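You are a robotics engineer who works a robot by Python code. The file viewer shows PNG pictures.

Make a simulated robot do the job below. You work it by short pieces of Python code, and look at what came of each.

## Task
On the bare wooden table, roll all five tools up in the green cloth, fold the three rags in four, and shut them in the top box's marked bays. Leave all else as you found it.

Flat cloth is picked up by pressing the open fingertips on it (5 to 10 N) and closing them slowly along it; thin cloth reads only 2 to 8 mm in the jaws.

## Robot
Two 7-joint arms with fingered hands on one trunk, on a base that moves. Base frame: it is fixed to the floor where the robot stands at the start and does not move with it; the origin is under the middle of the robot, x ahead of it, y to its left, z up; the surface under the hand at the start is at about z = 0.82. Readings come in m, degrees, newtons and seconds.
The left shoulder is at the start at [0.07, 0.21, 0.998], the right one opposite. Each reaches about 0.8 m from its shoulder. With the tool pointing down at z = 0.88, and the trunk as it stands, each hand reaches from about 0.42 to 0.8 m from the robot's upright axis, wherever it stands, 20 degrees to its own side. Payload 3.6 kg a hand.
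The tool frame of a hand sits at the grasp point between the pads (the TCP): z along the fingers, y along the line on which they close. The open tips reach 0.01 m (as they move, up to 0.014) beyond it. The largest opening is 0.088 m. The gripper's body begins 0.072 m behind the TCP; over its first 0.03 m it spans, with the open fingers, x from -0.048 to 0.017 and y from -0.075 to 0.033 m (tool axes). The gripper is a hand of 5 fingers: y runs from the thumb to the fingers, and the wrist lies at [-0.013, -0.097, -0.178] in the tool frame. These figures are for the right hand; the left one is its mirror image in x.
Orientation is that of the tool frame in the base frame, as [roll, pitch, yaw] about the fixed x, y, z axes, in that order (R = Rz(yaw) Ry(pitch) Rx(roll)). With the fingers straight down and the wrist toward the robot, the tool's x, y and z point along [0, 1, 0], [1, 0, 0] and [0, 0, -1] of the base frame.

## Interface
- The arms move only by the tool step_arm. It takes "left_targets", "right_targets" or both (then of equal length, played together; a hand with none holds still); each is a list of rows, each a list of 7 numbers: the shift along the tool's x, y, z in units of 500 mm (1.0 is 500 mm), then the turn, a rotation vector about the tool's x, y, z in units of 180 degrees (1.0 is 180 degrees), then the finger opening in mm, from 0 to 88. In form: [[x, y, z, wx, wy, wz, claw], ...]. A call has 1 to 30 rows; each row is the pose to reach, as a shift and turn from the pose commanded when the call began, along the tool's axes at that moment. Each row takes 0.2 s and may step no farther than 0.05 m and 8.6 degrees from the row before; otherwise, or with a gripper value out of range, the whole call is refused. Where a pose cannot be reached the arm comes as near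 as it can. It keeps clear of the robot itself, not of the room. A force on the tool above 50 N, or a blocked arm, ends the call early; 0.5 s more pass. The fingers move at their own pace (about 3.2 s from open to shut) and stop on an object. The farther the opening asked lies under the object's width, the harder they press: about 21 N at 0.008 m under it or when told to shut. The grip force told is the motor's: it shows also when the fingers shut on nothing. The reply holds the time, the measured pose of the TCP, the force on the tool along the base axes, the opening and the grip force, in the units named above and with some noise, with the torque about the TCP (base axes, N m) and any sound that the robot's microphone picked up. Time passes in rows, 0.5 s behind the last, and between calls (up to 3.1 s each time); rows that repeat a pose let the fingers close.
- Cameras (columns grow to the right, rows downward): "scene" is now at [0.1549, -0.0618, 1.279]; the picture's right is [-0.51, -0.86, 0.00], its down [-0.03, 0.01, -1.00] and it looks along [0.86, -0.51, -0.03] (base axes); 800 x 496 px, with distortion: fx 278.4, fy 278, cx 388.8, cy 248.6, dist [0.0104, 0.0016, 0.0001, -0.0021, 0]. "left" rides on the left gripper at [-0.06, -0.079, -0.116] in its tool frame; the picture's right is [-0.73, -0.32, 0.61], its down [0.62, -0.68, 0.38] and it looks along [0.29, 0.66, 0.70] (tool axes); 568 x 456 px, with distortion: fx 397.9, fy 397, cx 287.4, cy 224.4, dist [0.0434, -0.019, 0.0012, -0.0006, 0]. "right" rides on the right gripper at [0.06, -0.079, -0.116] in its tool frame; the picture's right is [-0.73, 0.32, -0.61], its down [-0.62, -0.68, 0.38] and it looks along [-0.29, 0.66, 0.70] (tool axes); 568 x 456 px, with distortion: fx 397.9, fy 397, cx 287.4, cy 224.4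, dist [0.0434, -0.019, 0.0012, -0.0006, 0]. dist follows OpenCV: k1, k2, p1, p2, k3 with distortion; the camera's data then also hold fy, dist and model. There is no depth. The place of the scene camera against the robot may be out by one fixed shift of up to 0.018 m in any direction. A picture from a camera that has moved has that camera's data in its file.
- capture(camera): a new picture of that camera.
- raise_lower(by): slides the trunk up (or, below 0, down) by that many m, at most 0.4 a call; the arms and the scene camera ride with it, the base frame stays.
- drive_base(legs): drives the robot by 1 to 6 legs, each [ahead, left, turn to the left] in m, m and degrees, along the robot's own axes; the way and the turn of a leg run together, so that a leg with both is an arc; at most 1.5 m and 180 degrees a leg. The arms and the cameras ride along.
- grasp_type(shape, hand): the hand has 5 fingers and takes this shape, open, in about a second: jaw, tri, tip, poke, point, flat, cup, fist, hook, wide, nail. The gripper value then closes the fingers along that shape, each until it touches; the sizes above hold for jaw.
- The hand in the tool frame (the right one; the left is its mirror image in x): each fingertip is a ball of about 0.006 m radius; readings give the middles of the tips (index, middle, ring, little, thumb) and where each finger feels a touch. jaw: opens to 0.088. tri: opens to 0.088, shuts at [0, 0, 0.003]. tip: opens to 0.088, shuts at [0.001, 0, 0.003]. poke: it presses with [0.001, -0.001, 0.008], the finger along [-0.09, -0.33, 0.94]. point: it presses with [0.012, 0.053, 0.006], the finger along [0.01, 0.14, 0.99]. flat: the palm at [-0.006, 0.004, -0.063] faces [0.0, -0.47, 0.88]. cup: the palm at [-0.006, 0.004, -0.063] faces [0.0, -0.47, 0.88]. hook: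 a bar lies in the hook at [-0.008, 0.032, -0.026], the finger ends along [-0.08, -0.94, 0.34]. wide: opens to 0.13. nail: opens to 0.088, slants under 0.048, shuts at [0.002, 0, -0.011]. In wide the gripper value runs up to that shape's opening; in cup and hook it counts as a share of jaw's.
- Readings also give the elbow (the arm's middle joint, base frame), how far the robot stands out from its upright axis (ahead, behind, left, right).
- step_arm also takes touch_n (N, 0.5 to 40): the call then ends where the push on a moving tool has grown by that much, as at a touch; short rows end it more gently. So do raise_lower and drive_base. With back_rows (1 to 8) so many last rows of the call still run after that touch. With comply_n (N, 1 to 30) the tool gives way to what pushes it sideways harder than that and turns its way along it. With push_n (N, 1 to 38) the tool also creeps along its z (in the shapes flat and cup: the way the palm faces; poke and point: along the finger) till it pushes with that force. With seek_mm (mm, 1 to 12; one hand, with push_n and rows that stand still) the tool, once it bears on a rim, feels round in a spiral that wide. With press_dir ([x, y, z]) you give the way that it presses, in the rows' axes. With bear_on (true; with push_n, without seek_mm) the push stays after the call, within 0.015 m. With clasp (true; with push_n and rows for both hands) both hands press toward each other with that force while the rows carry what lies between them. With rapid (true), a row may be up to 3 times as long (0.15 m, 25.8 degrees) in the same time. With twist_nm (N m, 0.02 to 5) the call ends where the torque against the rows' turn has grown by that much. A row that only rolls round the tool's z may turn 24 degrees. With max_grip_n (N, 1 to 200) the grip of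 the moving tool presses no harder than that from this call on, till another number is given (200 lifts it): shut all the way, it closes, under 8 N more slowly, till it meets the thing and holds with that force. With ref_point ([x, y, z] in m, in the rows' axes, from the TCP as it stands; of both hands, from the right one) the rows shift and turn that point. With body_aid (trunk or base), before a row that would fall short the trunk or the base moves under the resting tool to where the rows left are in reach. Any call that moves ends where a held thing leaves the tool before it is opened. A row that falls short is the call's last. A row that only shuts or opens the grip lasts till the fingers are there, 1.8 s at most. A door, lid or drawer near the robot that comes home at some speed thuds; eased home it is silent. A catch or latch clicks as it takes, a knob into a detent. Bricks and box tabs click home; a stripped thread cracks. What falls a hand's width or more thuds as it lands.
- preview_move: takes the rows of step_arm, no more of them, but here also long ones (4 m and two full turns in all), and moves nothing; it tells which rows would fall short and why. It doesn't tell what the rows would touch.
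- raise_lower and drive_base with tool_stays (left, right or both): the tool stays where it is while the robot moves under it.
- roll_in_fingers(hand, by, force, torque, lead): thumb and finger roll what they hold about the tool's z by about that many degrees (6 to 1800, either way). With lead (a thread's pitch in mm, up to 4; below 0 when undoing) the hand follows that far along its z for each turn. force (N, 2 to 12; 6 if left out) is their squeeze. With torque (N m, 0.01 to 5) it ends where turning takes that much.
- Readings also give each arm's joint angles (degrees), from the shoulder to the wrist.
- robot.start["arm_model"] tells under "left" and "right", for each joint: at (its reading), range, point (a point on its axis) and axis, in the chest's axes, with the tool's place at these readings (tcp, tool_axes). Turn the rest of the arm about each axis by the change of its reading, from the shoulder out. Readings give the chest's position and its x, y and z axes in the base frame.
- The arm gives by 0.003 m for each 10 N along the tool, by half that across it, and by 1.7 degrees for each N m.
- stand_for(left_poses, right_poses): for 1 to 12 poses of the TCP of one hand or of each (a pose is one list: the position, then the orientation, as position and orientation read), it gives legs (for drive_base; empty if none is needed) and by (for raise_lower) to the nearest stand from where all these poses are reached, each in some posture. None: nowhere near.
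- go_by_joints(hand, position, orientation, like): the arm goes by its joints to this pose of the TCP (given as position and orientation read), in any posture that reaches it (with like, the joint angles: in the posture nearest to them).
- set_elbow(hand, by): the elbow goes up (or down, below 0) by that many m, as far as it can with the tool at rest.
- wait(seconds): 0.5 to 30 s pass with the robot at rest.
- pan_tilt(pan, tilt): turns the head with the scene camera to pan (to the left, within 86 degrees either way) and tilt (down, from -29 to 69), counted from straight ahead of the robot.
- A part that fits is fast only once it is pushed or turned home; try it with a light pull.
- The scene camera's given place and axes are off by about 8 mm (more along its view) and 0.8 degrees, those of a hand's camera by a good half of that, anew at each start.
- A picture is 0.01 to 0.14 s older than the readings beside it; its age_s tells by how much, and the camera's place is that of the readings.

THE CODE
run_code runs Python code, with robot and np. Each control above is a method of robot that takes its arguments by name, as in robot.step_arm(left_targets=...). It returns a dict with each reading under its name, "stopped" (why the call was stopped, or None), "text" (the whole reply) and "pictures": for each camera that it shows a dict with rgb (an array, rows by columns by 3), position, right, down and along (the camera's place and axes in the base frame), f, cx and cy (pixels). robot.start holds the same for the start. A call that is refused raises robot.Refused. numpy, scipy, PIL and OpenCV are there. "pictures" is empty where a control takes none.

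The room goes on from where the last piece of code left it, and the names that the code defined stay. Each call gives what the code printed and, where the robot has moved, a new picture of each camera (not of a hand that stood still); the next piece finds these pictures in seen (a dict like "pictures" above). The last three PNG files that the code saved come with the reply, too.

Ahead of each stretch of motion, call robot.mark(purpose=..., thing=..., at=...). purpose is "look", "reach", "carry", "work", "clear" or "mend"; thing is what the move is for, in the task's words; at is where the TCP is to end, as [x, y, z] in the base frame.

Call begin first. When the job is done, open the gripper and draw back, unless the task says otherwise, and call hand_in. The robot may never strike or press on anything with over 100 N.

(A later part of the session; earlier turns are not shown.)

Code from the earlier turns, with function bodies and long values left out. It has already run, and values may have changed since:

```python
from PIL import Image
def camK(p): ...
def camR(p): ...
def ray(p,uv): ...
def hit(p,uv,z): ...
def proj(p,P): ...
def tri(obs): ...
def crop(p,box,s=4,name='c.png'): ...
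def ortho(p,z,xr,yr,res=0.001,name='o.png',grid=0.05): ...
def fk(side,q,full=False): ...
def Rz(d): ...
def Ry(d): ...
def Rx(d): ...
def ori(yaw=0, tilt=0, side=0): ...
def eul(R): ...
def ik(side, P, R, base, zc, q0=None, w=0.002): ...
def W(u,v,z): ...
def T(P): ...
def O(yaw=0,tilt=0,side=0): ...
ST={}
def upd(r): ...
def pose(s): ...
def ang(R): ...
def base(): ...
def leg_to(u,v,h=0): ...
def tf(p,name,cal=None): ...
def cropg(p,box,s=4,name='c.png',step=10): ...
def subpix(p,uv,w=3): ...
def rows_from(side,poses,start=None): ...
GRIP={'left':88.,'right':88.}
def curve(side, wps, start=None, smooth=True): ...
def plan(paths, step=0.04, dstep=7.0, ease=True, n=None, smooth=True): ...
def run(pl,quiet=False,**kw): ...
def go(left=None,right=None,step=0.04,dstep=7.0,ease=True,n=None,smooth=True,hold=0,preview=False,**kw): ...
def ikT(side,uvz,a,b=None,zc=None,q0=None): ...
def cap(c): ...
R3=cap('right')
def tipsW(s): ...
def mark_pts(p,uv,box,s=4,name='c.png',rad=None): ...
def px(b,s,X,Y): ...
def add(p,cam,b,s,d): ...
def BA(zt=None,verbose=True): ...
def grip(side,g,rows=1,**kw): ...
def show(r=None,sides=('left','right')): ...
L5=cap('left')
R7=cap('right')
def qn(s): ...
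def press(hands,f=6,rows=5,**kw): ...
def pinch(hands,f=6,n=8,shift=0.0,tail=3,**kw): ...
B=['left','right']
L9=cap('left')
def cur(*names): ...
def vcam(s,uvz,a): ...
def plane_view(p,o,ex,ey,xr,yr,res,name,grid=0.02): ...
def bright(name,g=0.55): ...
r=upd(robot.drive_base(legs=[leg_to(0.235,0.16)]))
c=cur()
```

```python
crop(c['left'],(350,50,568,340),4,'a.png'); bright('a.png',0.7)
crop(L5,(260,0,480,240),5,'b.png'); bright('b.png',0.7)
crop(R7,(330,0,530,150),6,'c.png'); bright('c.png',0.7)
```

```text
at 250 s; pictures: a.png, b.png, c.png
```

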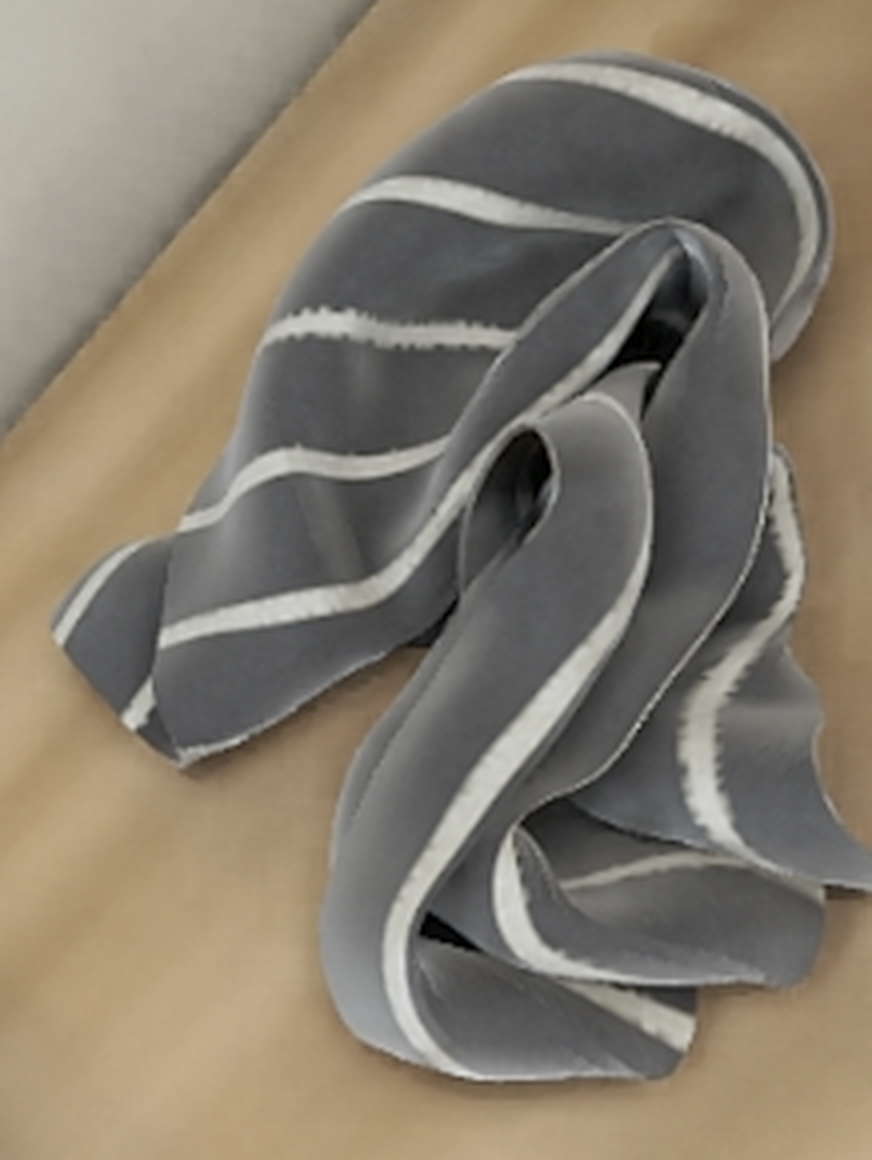

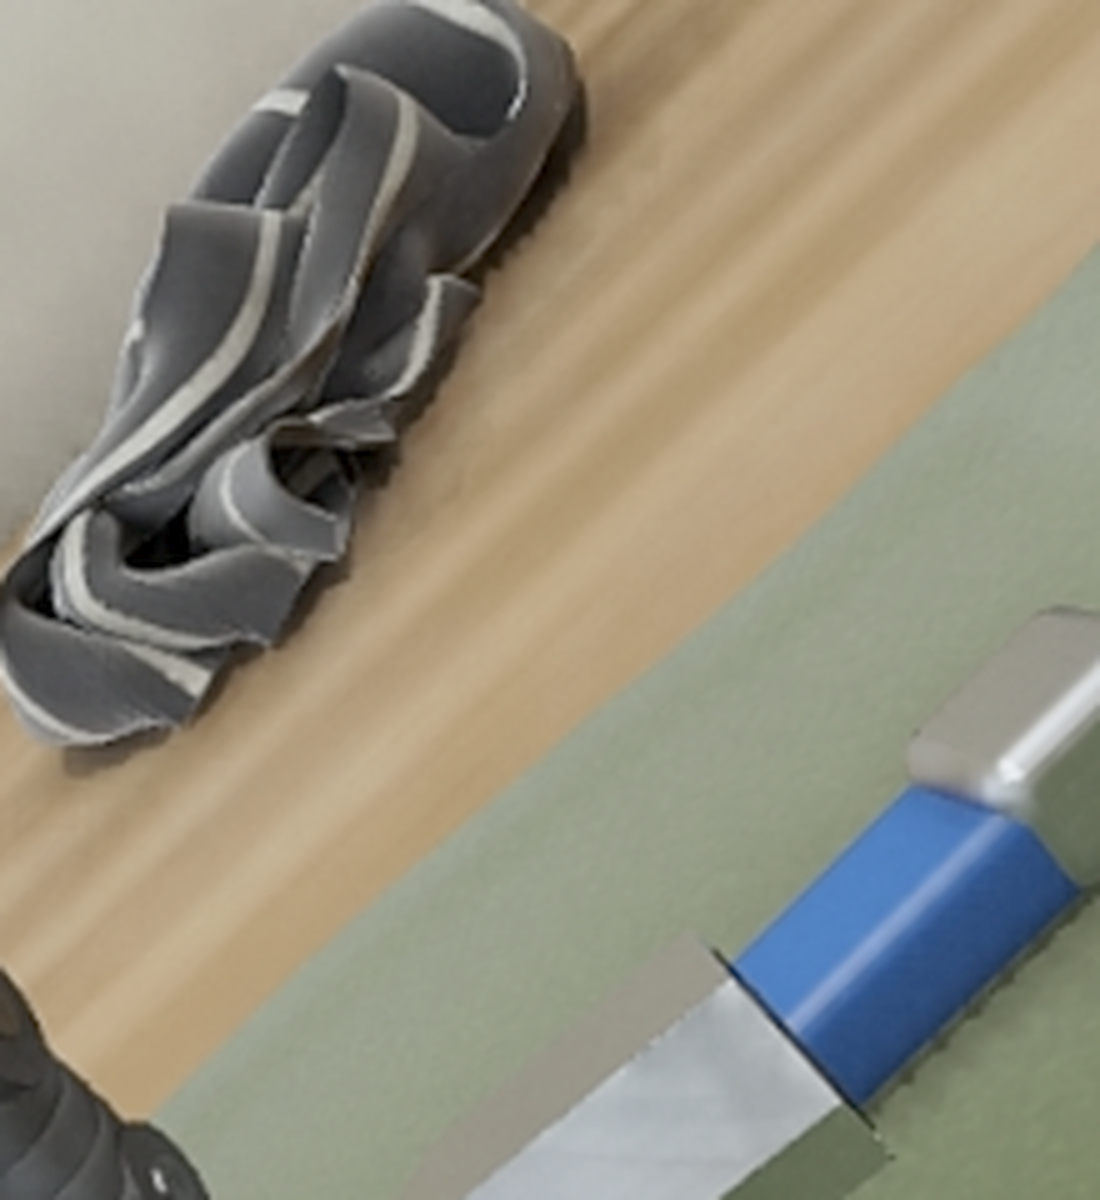

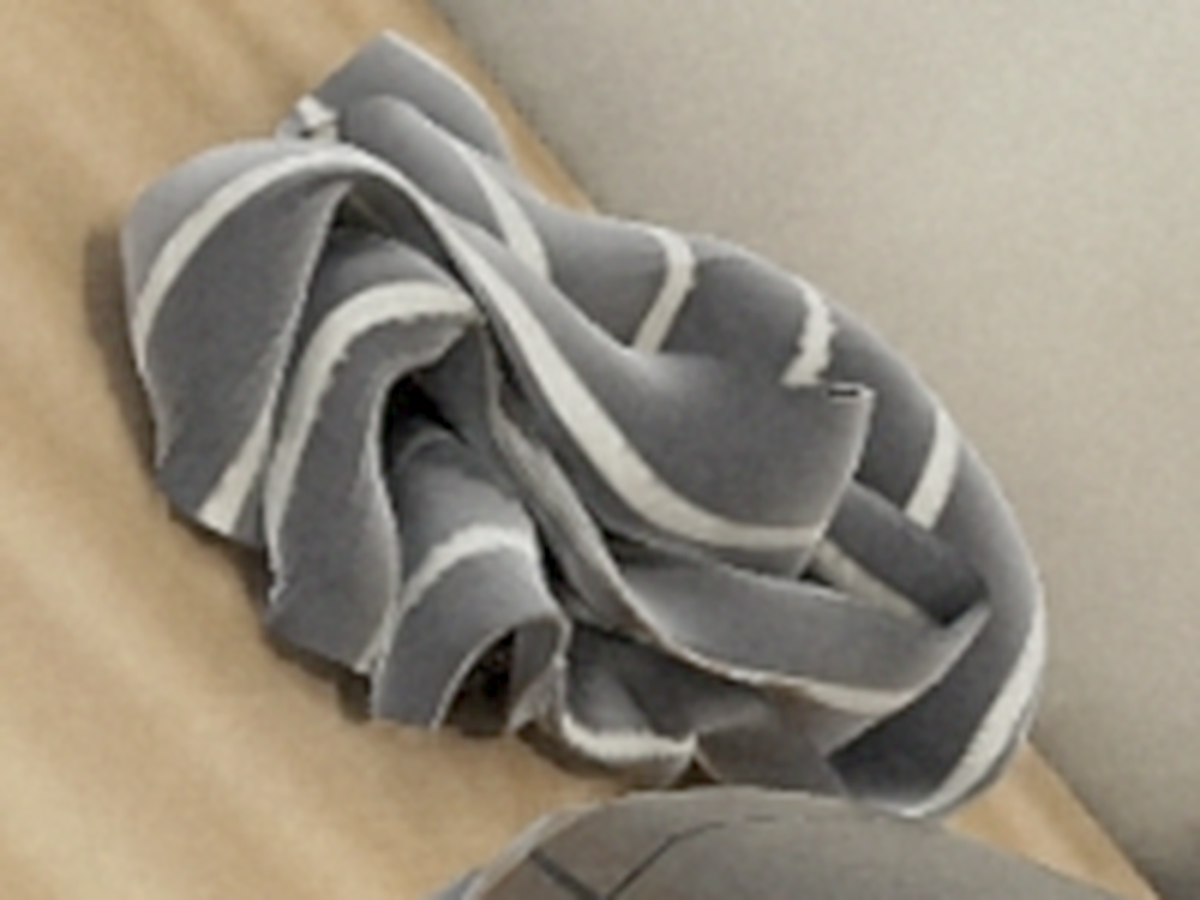

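```python
l5=tf(L5,'left');r7=tf(R7,'right')
print(cur.__name__, hit(l5,[(327,112)],0.826), hit(r7,[(392.5,119.7)],0.826))
print('tip a',tri([(l5,(327,112)),(r7,(392.5,119.5))]))
print('tip b',tri([(l5,(330,103)),(r7,(402,121))]))
print('arch top',tri([(l5,(314,86)),(r7,(422,103))]))
print('2nd',tri([(l5,(314,129)),(r7,(375,103)),(c['left'],(552,296))]))
print('3rd',tri([(l5,(297,145)),(r7,(357,79)),(c['left'],(517,319))]))
print('loop top',tri([(l5,(293,41)),(r7,(475,66)),(c['left'],(483,156))]))
print('far-left corner',tri([(c['right'],(31,131)),(c['left'],(396,242))]))
crop(cap('scene'),(365,155,455,225),12,'a.png'); bright('a.png',0.7)
for nm,p,box in (('b.png',R3 if False else L9,(230,0,430,100)),):
    pass
```

```text
cur [[0.871 0.131 0.826]] [[0.88  0.127 0.826]]
tip a (array([0.87 , 0.131, 0.828]), [[-0.9, -2.2], [-2.5, 1.1]])
tip b (array([0.875, 0.123, 0.831]), [[-1.0, -2.4], [-2.7, 1.2]])
arch top (array([0.881, 0.123, 0.85 ]), [[-0.9, -2.0], [-2.4, 1.0]])
2nd (array([0.884, 0.147, 0.821]), [[0.8, -3.9], [-2.2, 0.6], [-1.9, 3.0]])
3rd (array([0.89, 0.17, 0.82]), [[-0.3, -3.2], [-2.4, 1.9], [-1.8, 1.9]])
loop top (array([0.946, 0.102, 0.879]), [[0.7, -4.2], [-4.1, -2.0], [1.8, 0.6]])
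far-left corner (array([1.041, 0.173, 0.755]), [[8.9, -7.8], [8.9, 6.2]])
at 250 s; pictures: a.png
```

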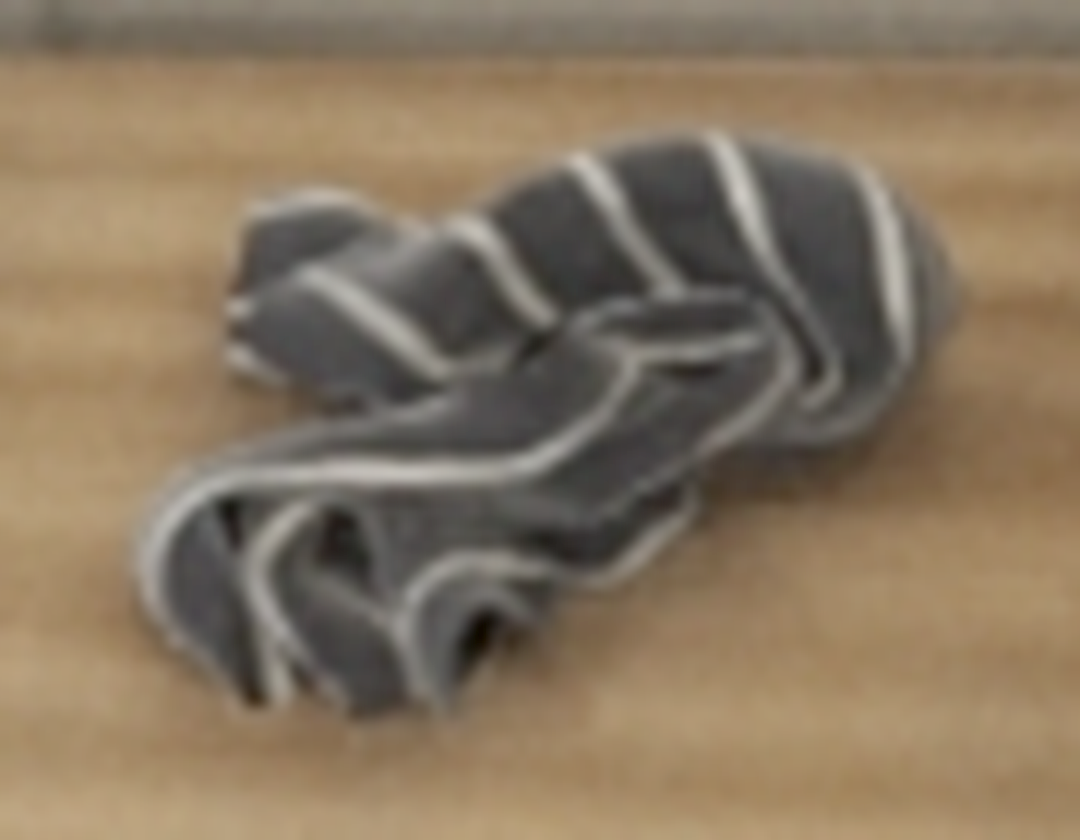

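```python
robot.mark(purpose="reach", thing="striped rag (corner)", at=W(0.883,0.12,0.836).tolist())
for s in B:
    r=upd(robot.grasp_type(shape='tri',hand=s)); GRIP[s]=86
Lw=[((0.875,0.16,0.93),(-35,3,0),40),((0.88,0.123,0.885),(-45,0,0),34)]
Rw=[((0.76,-0.05,1.0),(25,15,0),50),((0.62,-0.06,1.0),(45,25,0),44)]
go(left=Lw,right=Rw,preview=True)
r=go(left=Lw,right=Rw,hold=1)
c=cur()
ortho(c['left'],0.84,(0.83,0.97),(0.05,0.21),0.0002,'b.png',grid=0.01); bright('b.png',0.7)
```

```text
8 rows; every row is in reach
left fingertips at the last pose, as now bent (base frame): [[0.899, 0.162, 0.883], [0.909, 0.172, 0.882], [0.875, 0.218, 0.931], [0.88, 0.227, 0.937], [0.828, 0.231, 0.884]]
right fingertips at the last pose, as now bent (base frame): [[0.647, 0.033, 1.017], [0.658, 0.025, 1.017], [0.624, -0.037, 1.036], [0.63, -0.046, 1.039], [0.595, -0.04, 0.977]]
left uvz [0.8799, 0.1222, 0.885] ang [-44.9  -0.   -0.1] w 0.0338 g 0.1 F [-0.5, 0.1, 0.5] q [79, 9, -89, 57, 79, -46, 4]
right uvz [0.6209, -0.0606, 0.999] ang [45.  25.3  0. ] w 0.0445 g 0.0 F [-0.1, 1.0, -3.1] q [113, 102, -121, 141, 90, -26, -11]
at 255 s; pictures: scene, right, left, b.png
```

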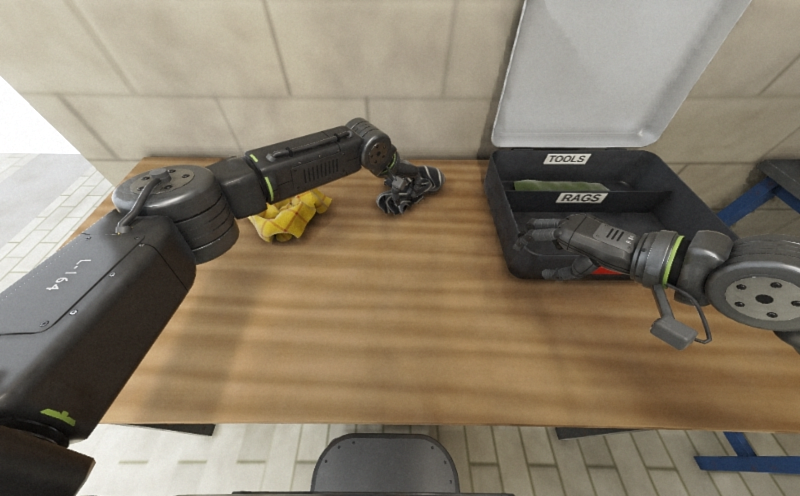

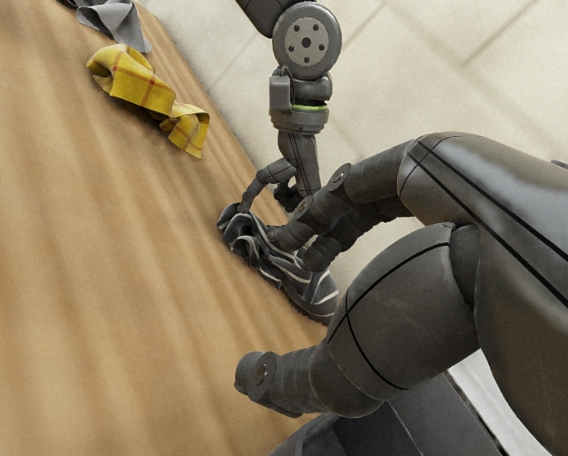

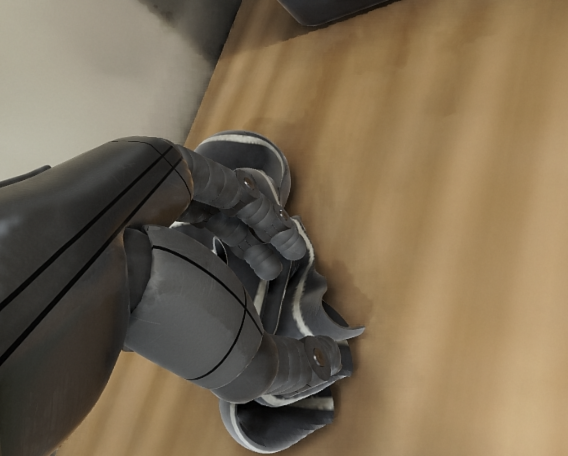

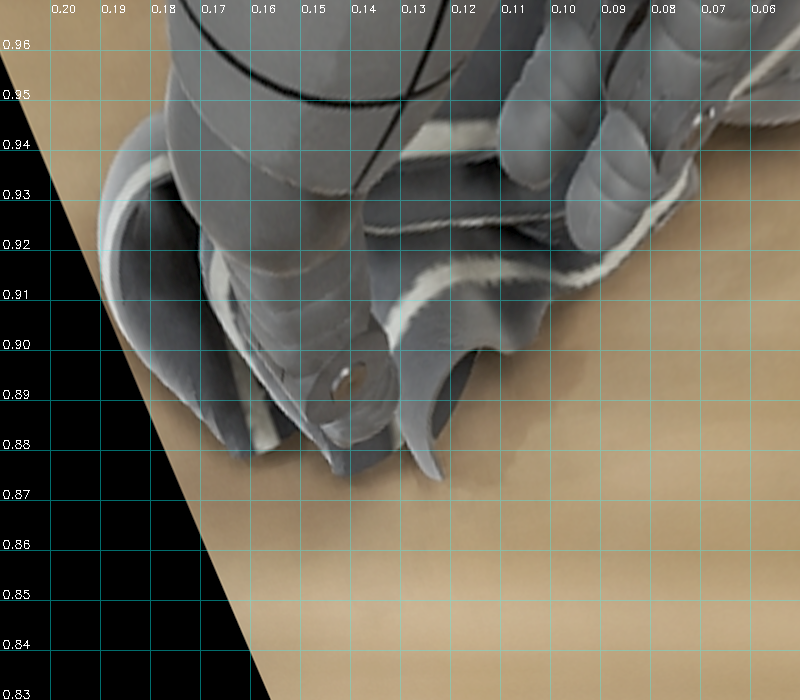

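```python
r=go(left=[((0.879,0.120,0.86),(-55,0,0),22),((0.880,0.120,0.832),None,22)],step=0.014)
r=upd(robot.step_arm(left_targets=[[0,0,0,0,0,0,float(g)] for g in (16,10,4,0,0,0)],max_grip_n=15)); GRIP['left']=0; show(r,('left',)); print(ST['left_fingertips'])
```

```text
left uvz [0.8803, 0.1198, 0.8321] ang [-55.3  -0.1   0. ] w 0.0213 g 0.2 F [0.0, 0.5, 0.5] q [73, 4, -86, 43, 90, -44, -22]
left uvz [0.8803, 0.1198, 0.8319] ang [-55.3  -0.1   0.1] w 0.0029 g 14.7 F [0.2, 0.2, 0.9] q [73, 4, -86, 43, 90, -44, -22]
   {'left_mean force': [-0.03, 0.31, 0.66]}
[[-0.0069, 0.0062, 0.0024], [0.0079, 0.003, 0.0019], [0.0207, -0.0044, -0.0542], [0.0317, -0.0048, -0.0592], [-0.0013, 0.0004, -0.0014]]
at 259 s; pictures: scene, left
```

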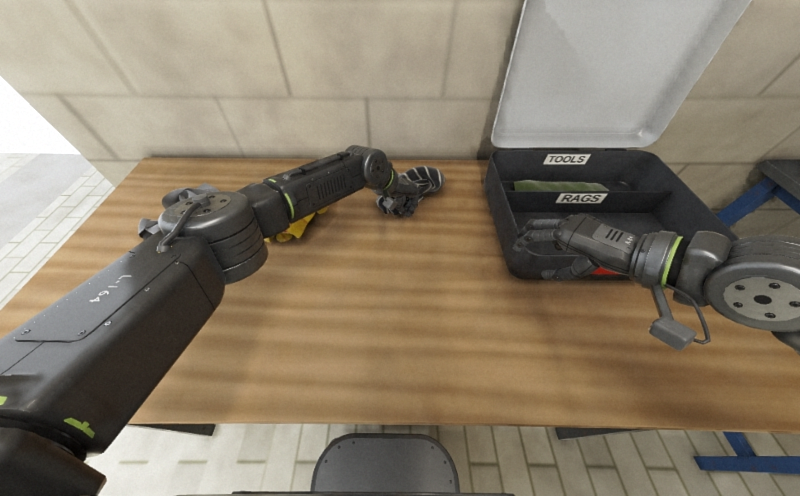

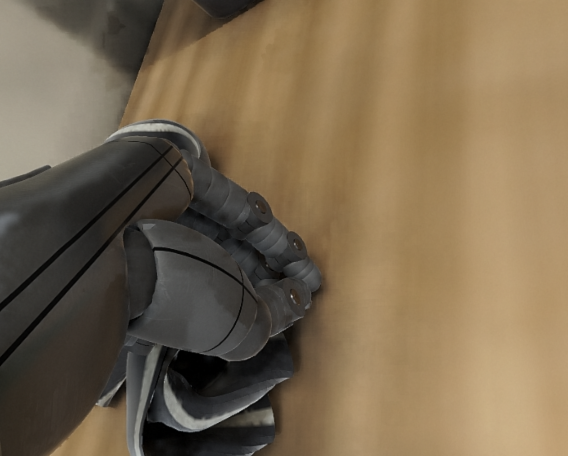

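```python
robot.mark(purpose="carry", thing="striped rag (hang it out by a corner)", at=W(0.70,0.2,1.24).tolist())
r=go(left=[((0.876,0.122,0.87),),((0.86,0.13,0.93),(-57,8,0))],step=0.02)
if not r['stopped'] and ST['left_width']>0.001:
    Lw=[((0.80,0.16,1.07),(-62,25,0)),((0.71,0.2,1.24),(-65,45,0))]
    go(left=Lw,step=0.03,preview=True)
    r=go(left=Lw,step=0.03)
```

```text
left uvz [0.8595, 0.1302, 0.9297] ang [-56.8   8.3   0.2] w 0.0027 g 15.0 F [0.6, -0.3, 0.1] q [79, 19, -85, 71, 86, -42, -8]
13 rows; every row is in reach
left fingertips at the last pose, as now bent (base frame): [[0.688, 0.253, 1.242], [0.699, 0.263, 1.242], [0.689, 0.308, 1.277], [0.695, 0.316, 1.279], [0.69, 0.261, 1.242]]
left uvz [0.7116, 0.2002, 1.2414] ang [-65.   44.9  -0.1] w 0.0026 g 14.5 F [0.6, -0.7, -1.4] q [87, 53, -60, 117, 101, -34, 1]
at 265 s; pictures: scene, left
```

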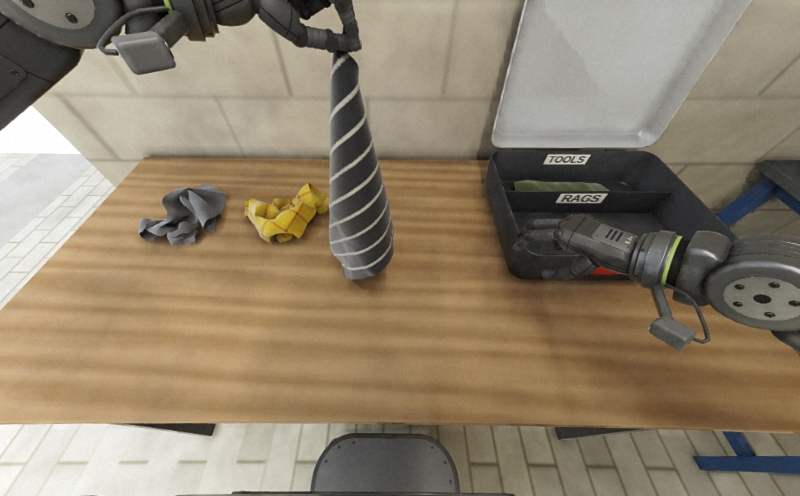

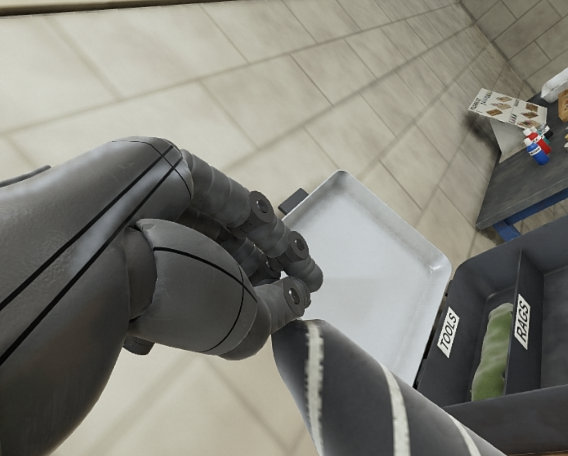

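```python
c=cur()
Image.fromarray(c['right']['rgb']).resize((1136,912),Image.BICUBIC).save('a.png'); bright('a.png',0.75)
crop(c['scene'],(290,30,440,300),4,'b.png'); bright('b.png',0.75)
plane_view(c['scene'],(0.71,0,0),(0,-1,0),(0,0,1),(-0.32,-0.08),(0.78,1.28),0.0006,'c.png')
```

```text
at 269 s; pictures: a.png, b.png, c.png
```

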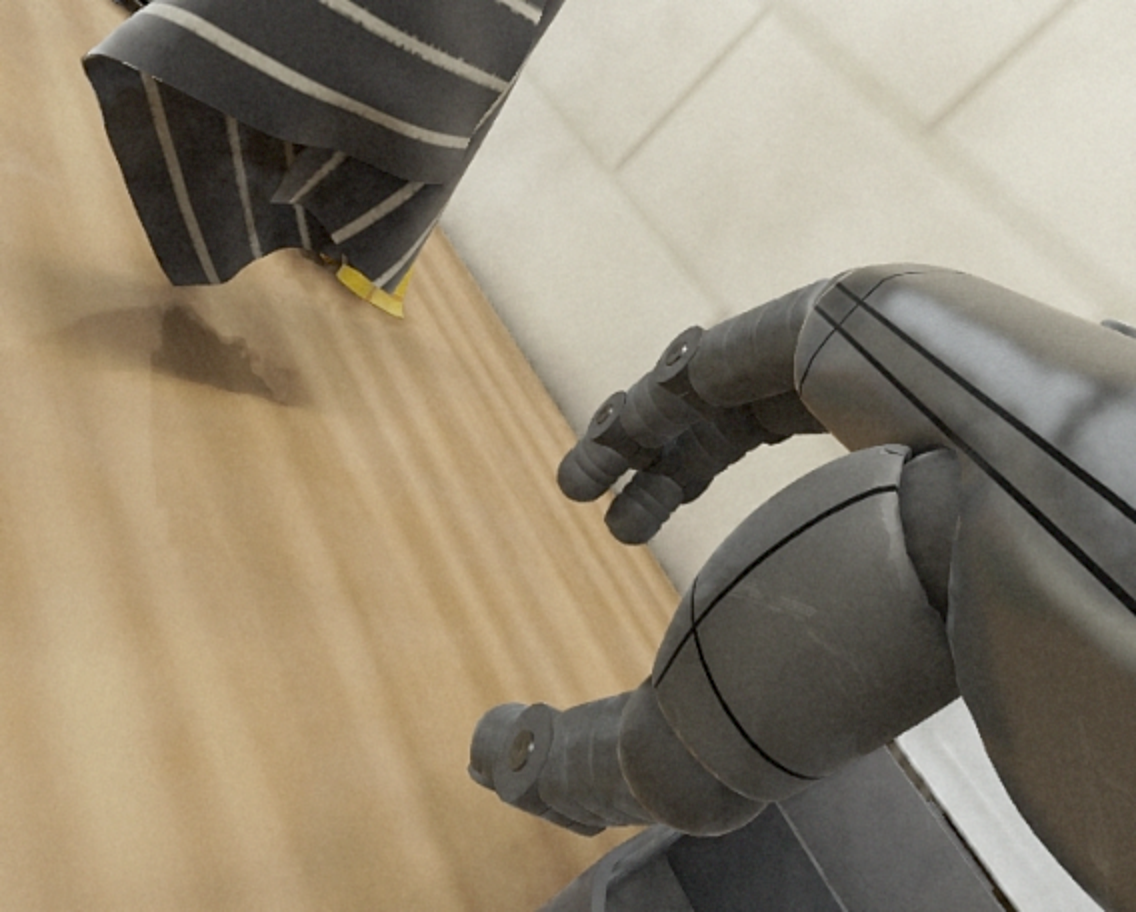

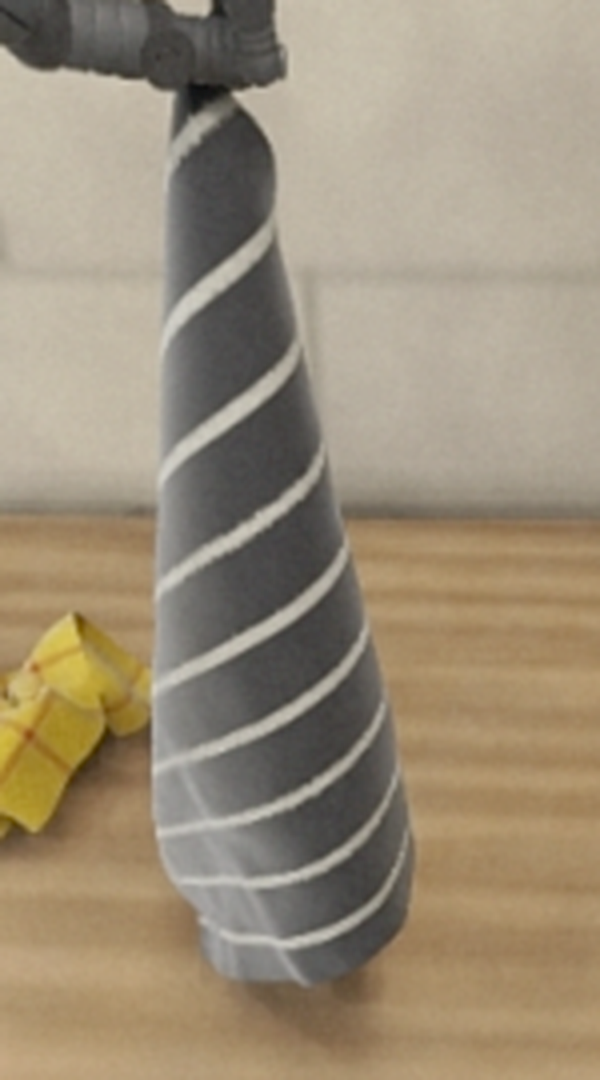

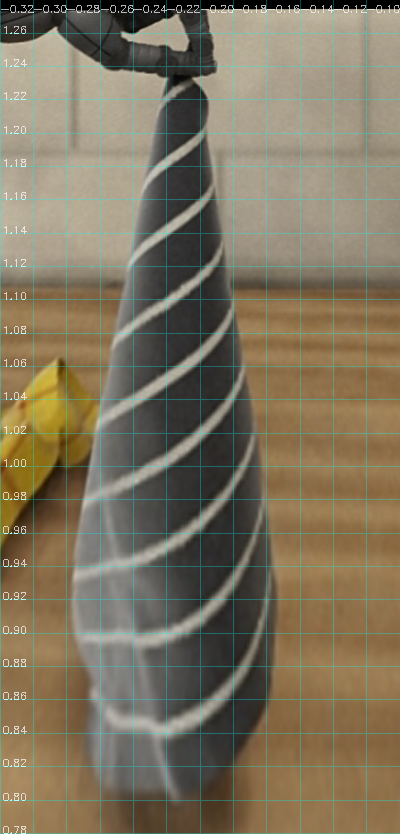

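```python
robot.mark(purpose="reach", thing="striped rag (second corner)", at=W(0.71,0.03,0.98).tolist())
Lw=[((0.64,0.23,1.26),(-110,45,0))]
Rw=[((0.71,0.03,0.98),(88,35,0),40)]
v=vcam('right',*Rw[0][:2]); print(v['position'],proj(v,[(0.64,0.23,z) for z in(0.86,0.96,1.06)]).round().tolist())
go(left=Lw,right=Rw,preview=True,step=0.02,dstep=5)
```

```text
[ 0.644 -0.103  1.027] [[104.0, 221.0], [180.0, 133.0], [264.0, 34.0]]
11 rows; every row is in reach
left fingertips at the last pose, as now bent (base frame): [[0.608, 0.282, 1.262], [0.624, 0.281, 1.26], [0.648, 0.32, 1.295], [0.659, 0.321, 1.298], [0.616, 0.285, 1.262]]
right fingertips at the last pose, as now bent (base frame): [[0.696, 0.116, 0.993], [0.711, 0.117, 0.993], [0.727, 0.062, 1.014], [0.736, 0.058, 1.018], [0.705, 0.069, 0.962]]
at 270 s; pictures: scene
```

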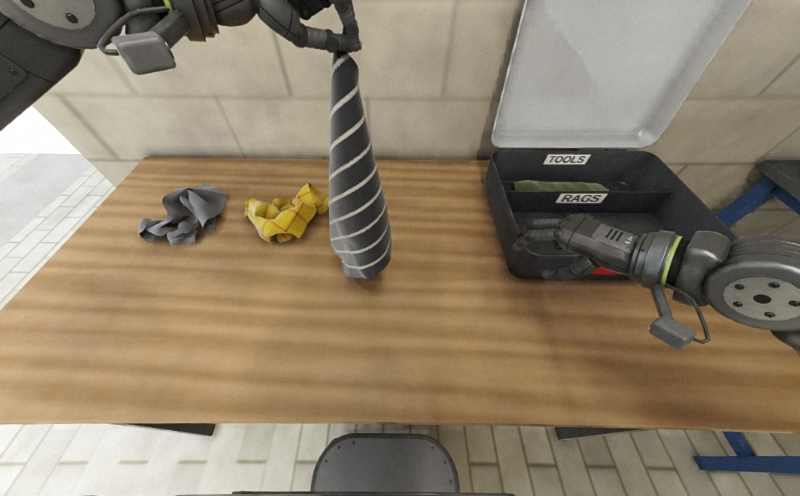

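```python
r=go(left=Lw,right=Rw,step=0.02,dstep=5)
r=robot.wait(seconds=1.5)
c=cur()
crop(c['right'],(0,0,400,330),3,'a.png'); bright('a.png',0.7)
crop(c['scene'],(260,30,440,350),3,'b.png'); bright('b.png',0.7)
```

```text
STOPPED: stopped in row 6 (left hand): the held thing left the tool; the commanded pose is now the measured one
left uvz [0.6728, 0.2165, 1.2514] ang [-89.1  45.   -0.1] w 0.0 g 3.1 F [1.3, -1.2, -1.7] q [78, 48, -46, 106, 134, -54, -33]
right uvz [0.6672, -0.0124, 0.9883] ang [67.8 30.1  0. ] w 0.0432 g 0.1 F [0.1, 1.9, -3.3] q [100, 80, -115, 121, 149, -26, -75]
at 276 s; pictures: scene, right, left, a.png, b.png
```

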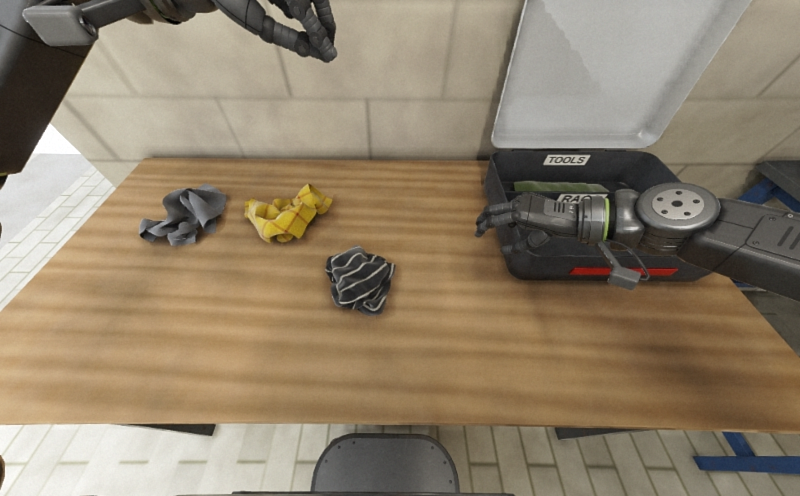

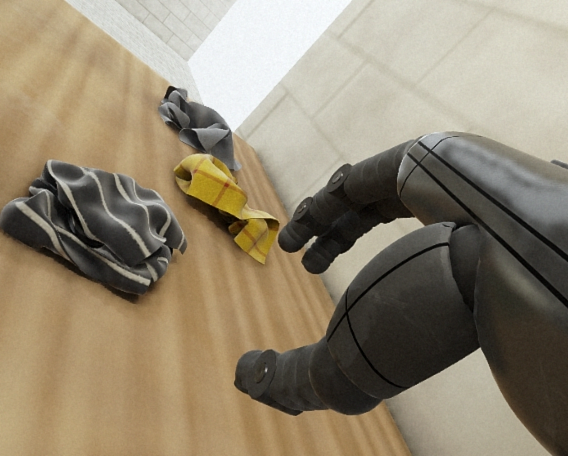

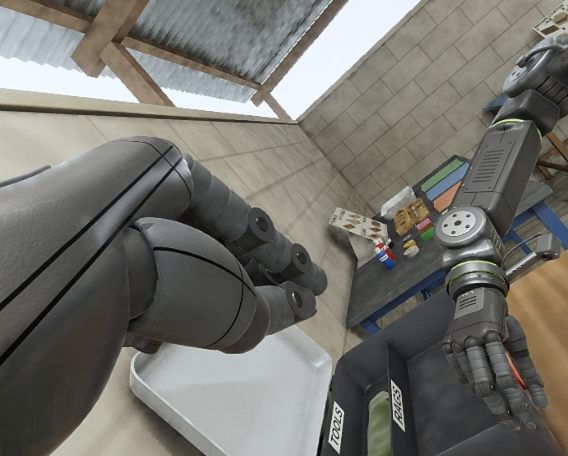

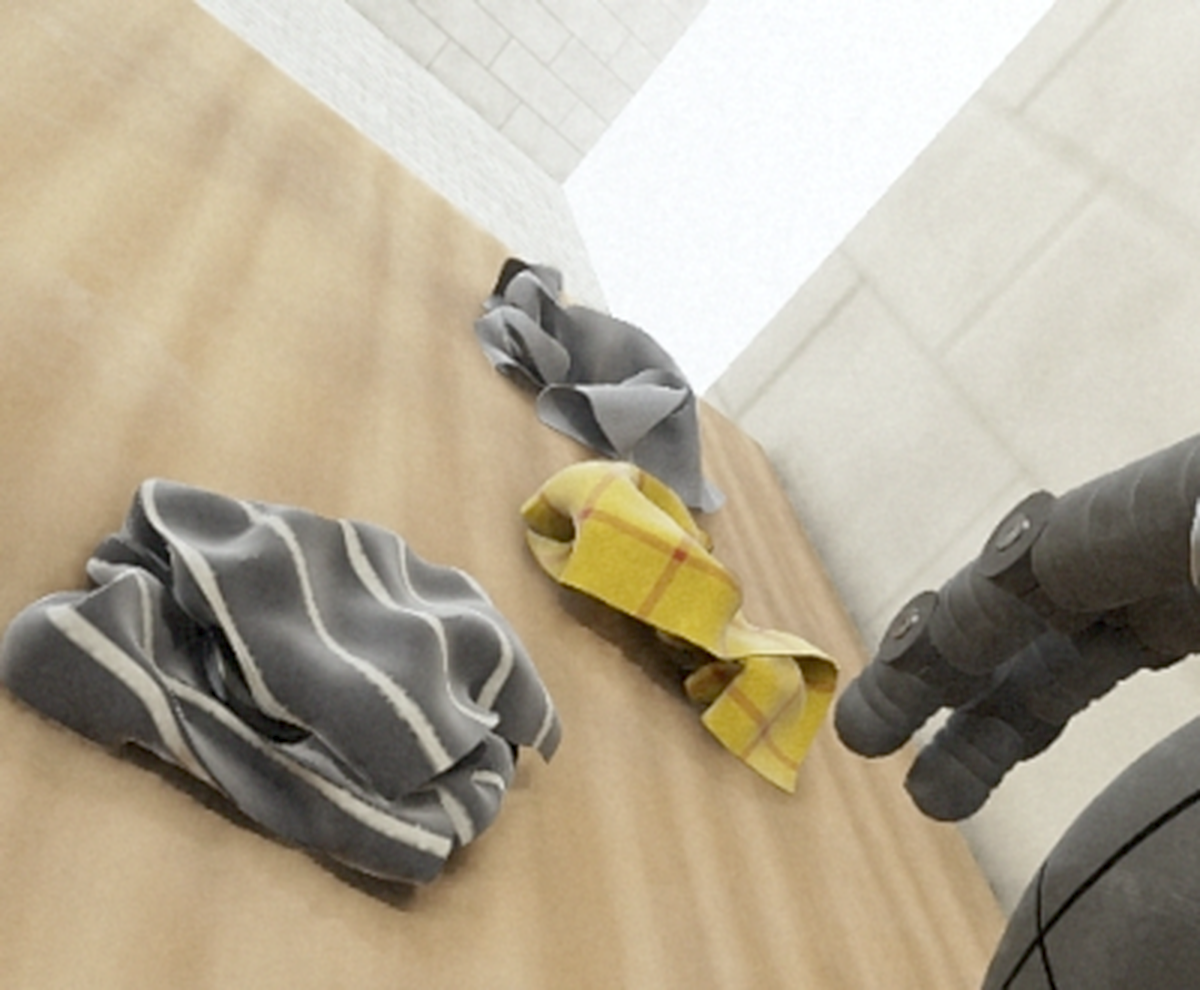

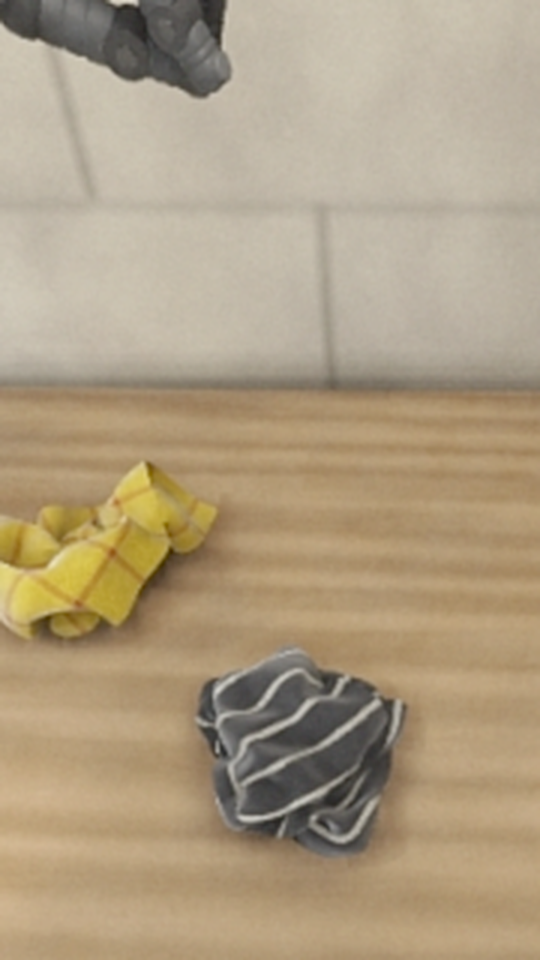

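```python
robot.mark(purpose="mend", thing="striped rag", at=W(0.66,0.29,0.96).tolist())
Lw=[((0.66,0.30,1.05),(-55,15,0),40),((0.66,0.29,0.96),(-35,0,0),40)]
Rw=[((0.66,0.05,0.98),(50,12,0),40),((0.66,0.10,0.96),(35,0,0),40)]
for s,w in(('left',Lw),('right',Rw)):
    v=vcam(s,*w[-1][:2]); print(v['position'],proj(v,[(0.62,0.27,0.84),(0.75,0.27,0.84),(0.75,0.14,0.84),(0.62,0.14,0.84)]).round().tolist())
r=go(left=Lw,right=Rw)
c=cur()
ortho(c['right'],0.85,(0.58,0.80),(0.1,0.32),0.00025,'a.png',grid=0.02); bright('a.png',0.7)
ortho(c['left'],0.85,(0.58,0.80),(0.1,0.32),0.00025,'b.png',grid=0.02); bright('b.png',0.7)
ortho(c['scene'],0.85,(0.58,0.80),(0.1,0.32),0.00025,'c.png',grid=0.02); bright('c.png',0.7)
```

```text
[0.562 0.283 1.077] [[502.0, 347.0], [318.0, 272.0], [384.0, 121.0], [585.0, 128.0]]
[0.556 0.103 1.076] [[-9.0, 98.0], [187.0, 104.0], [251.0, 250.0], [67.0, 309.0]]
left uvz [0.6605, 0.2912, 0.9601] ang [-35.    0.3  -0.1] w 0.0381 g 0.1 F [0.2, 0.5, 0.1] q [68, 59, -71, 135, 58, -68, 41]
right uvz [0.6604, 0.1, 0.9599] ang [35.  -0.  -0.3] w 0.0405 g 0.0 F [0.5, -0.3, 0.2] q [108, 44, -115, 132, 55, -53, 67]
at 280 s; pictures: scene, right, left, a.png, b.png, c.png
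```

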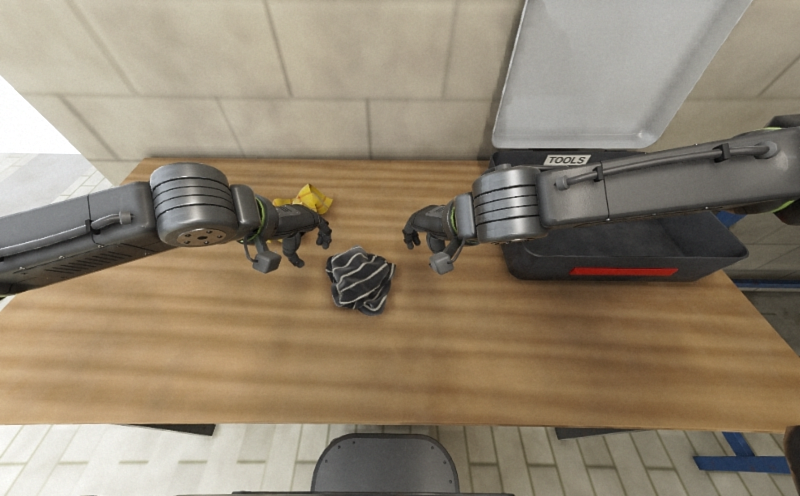

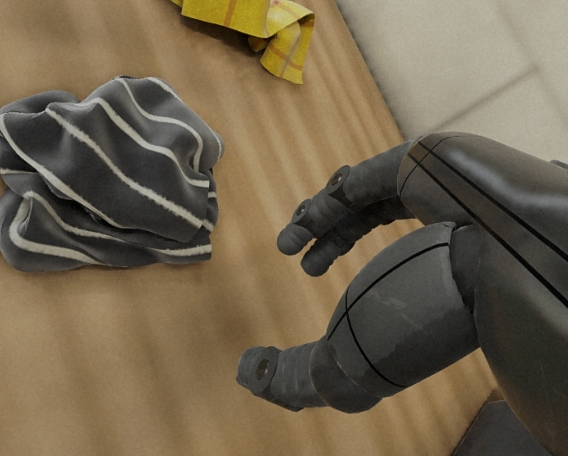

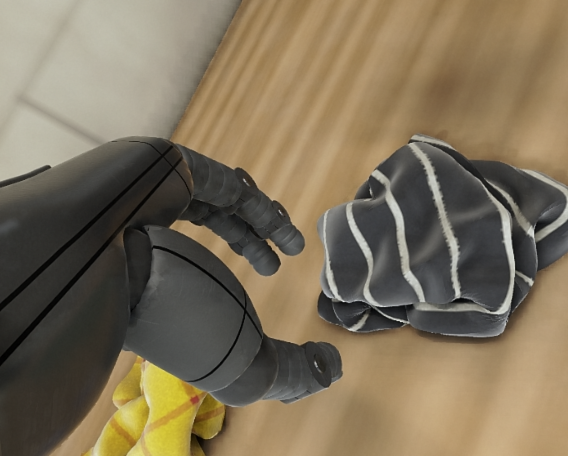

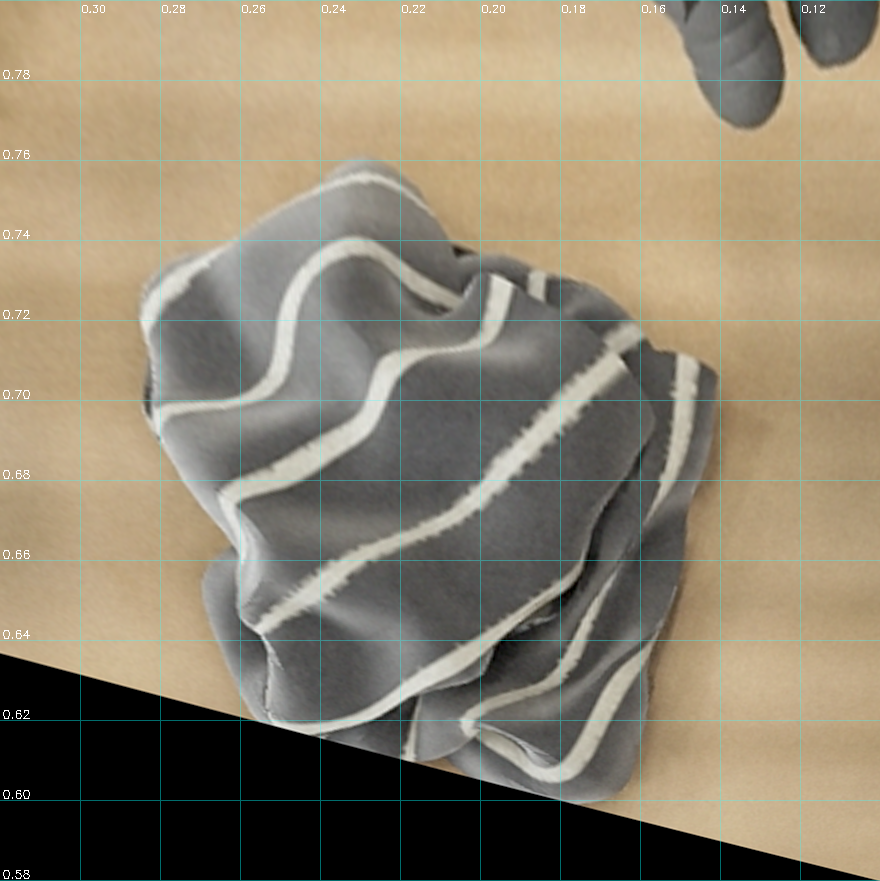

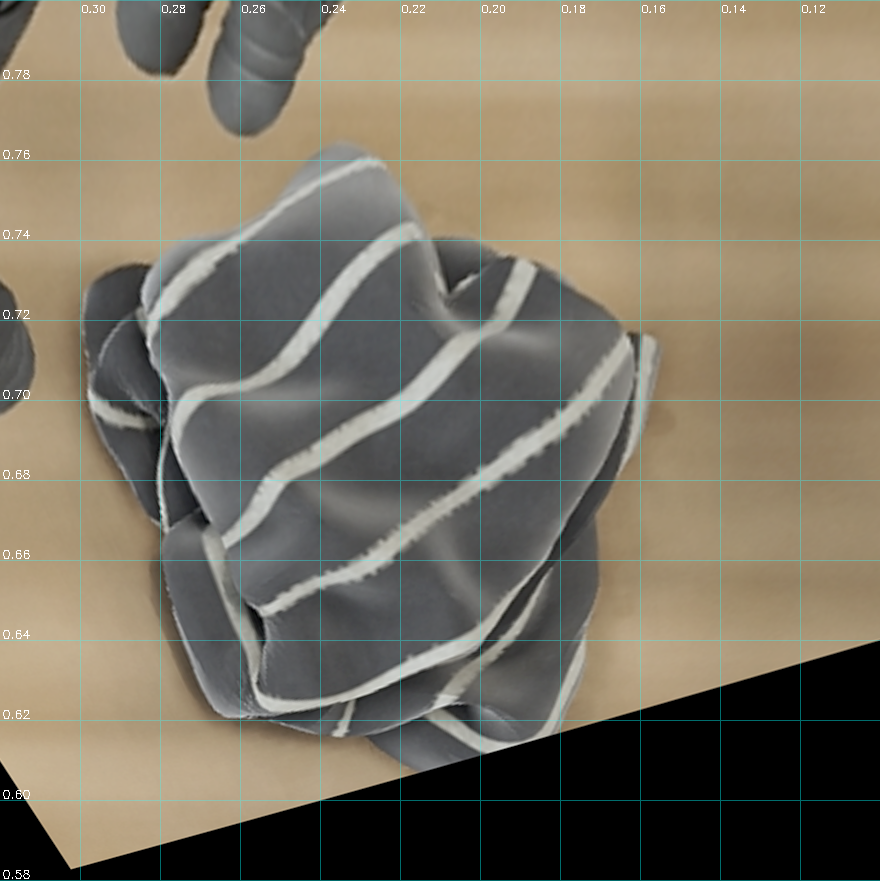

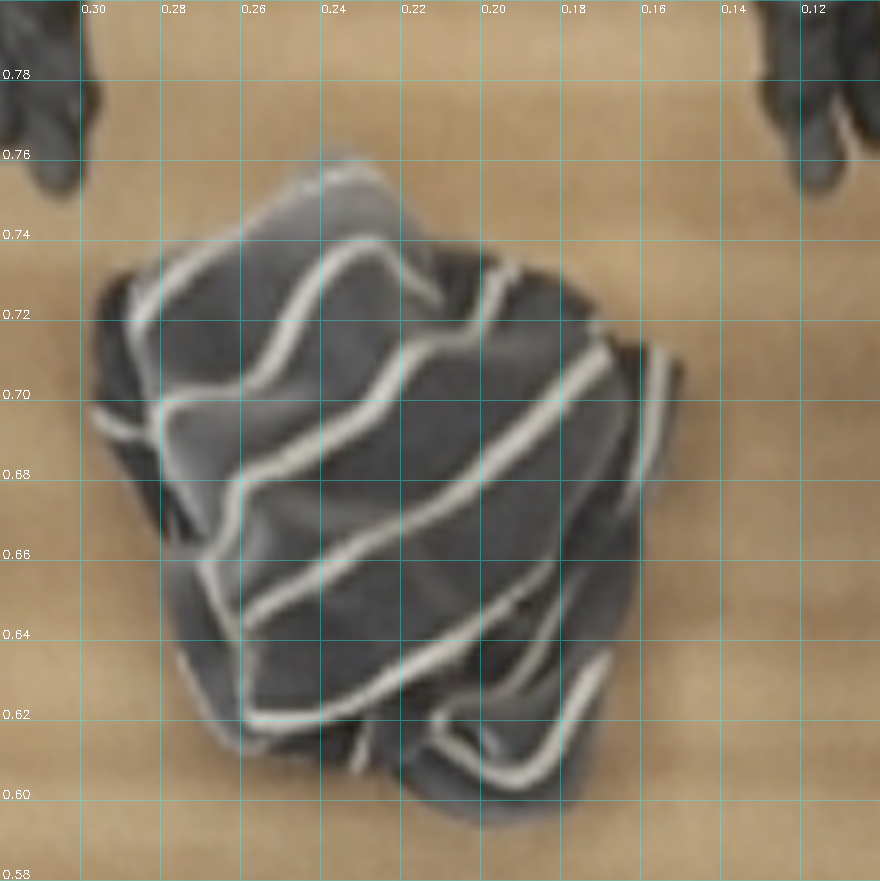

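```python
HIST=[]
def cur(*names):
    names=names or ('scene','left','right')
    d={k:tf(cap(k),k) for k in names}; HIST.append(d); return d
HIST.append(c)
vprev=vcam('right',(0.6672,-0.0124,0.9883),(67.8,30.1,0))
def epi(p_from,uv,p_to,zs):
    P=np.array([hit(p_from,[uv],z)[0] for z in zs]); return P,proj(p_to,P)
P,uv=epi(vprev,(182.5,253.5),c['right'],np.arange(0.825,0.87,0.005)); print(np.c_[P,uv])
i1=mark_pts(c['right'],uv,(120,60,260,280),5,None)
i2=mark_pts(c['left'],proj(c['left'],P),(290,120,430,340),5,None)
Image.fromarray(np.hstack([i1,i2])).save('a.png'); bright('a.png',0.7)
print(tri([(c['right'],(211,260)),(vprev,(141,295))]))
print('stripe pts',tri([(c['right'],(200,172)),(c['left'],(350,204))]),tri([(c['right'],(211,184)),(c['left'],(374,172))]),tri([(c['right'],(212,228)),(c['left'],(410,143))]))
```

```text
[[  0.773   0.238   0.825 216.04  146.431]
 [  0.768   0.23    0.83  217.936 151.794]
 [  0.763   0.222   0.835 219.922 157.412]
 [  0.759   0.214   0.84  222.004 163.303]
 [  0.754   0.206   0.845 224.189 169.489]
 [  0.749   0.198   0.85  226.484 175.992]
 [  0.744   0.191   0.855 228.899 182.837]
 [  0.74    0.183   0.86  231.443 190.054]
 [  0.735   0.175   0.865 234.127 197.673]
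 [  0.73    0.167   0.87  236.964 205.73 ]]
(array([0.716, 0.142, 0.833]), [[-3.3, 1.2], [3.1, -0.2]])
stripe pts (array([0.746, 0.213, 0.835]), [[6.9, -3.0], [7.1, 2.7]]) (array([0.728, 0.191, 0.856]), [[0.7, -0.3], [0.7, 0.3]]) (array([0.718, 0.162, 0.848]), [[-1.7, 0.6], [-1.6, -0.7]])
at 280 s; pictures: a.png
```

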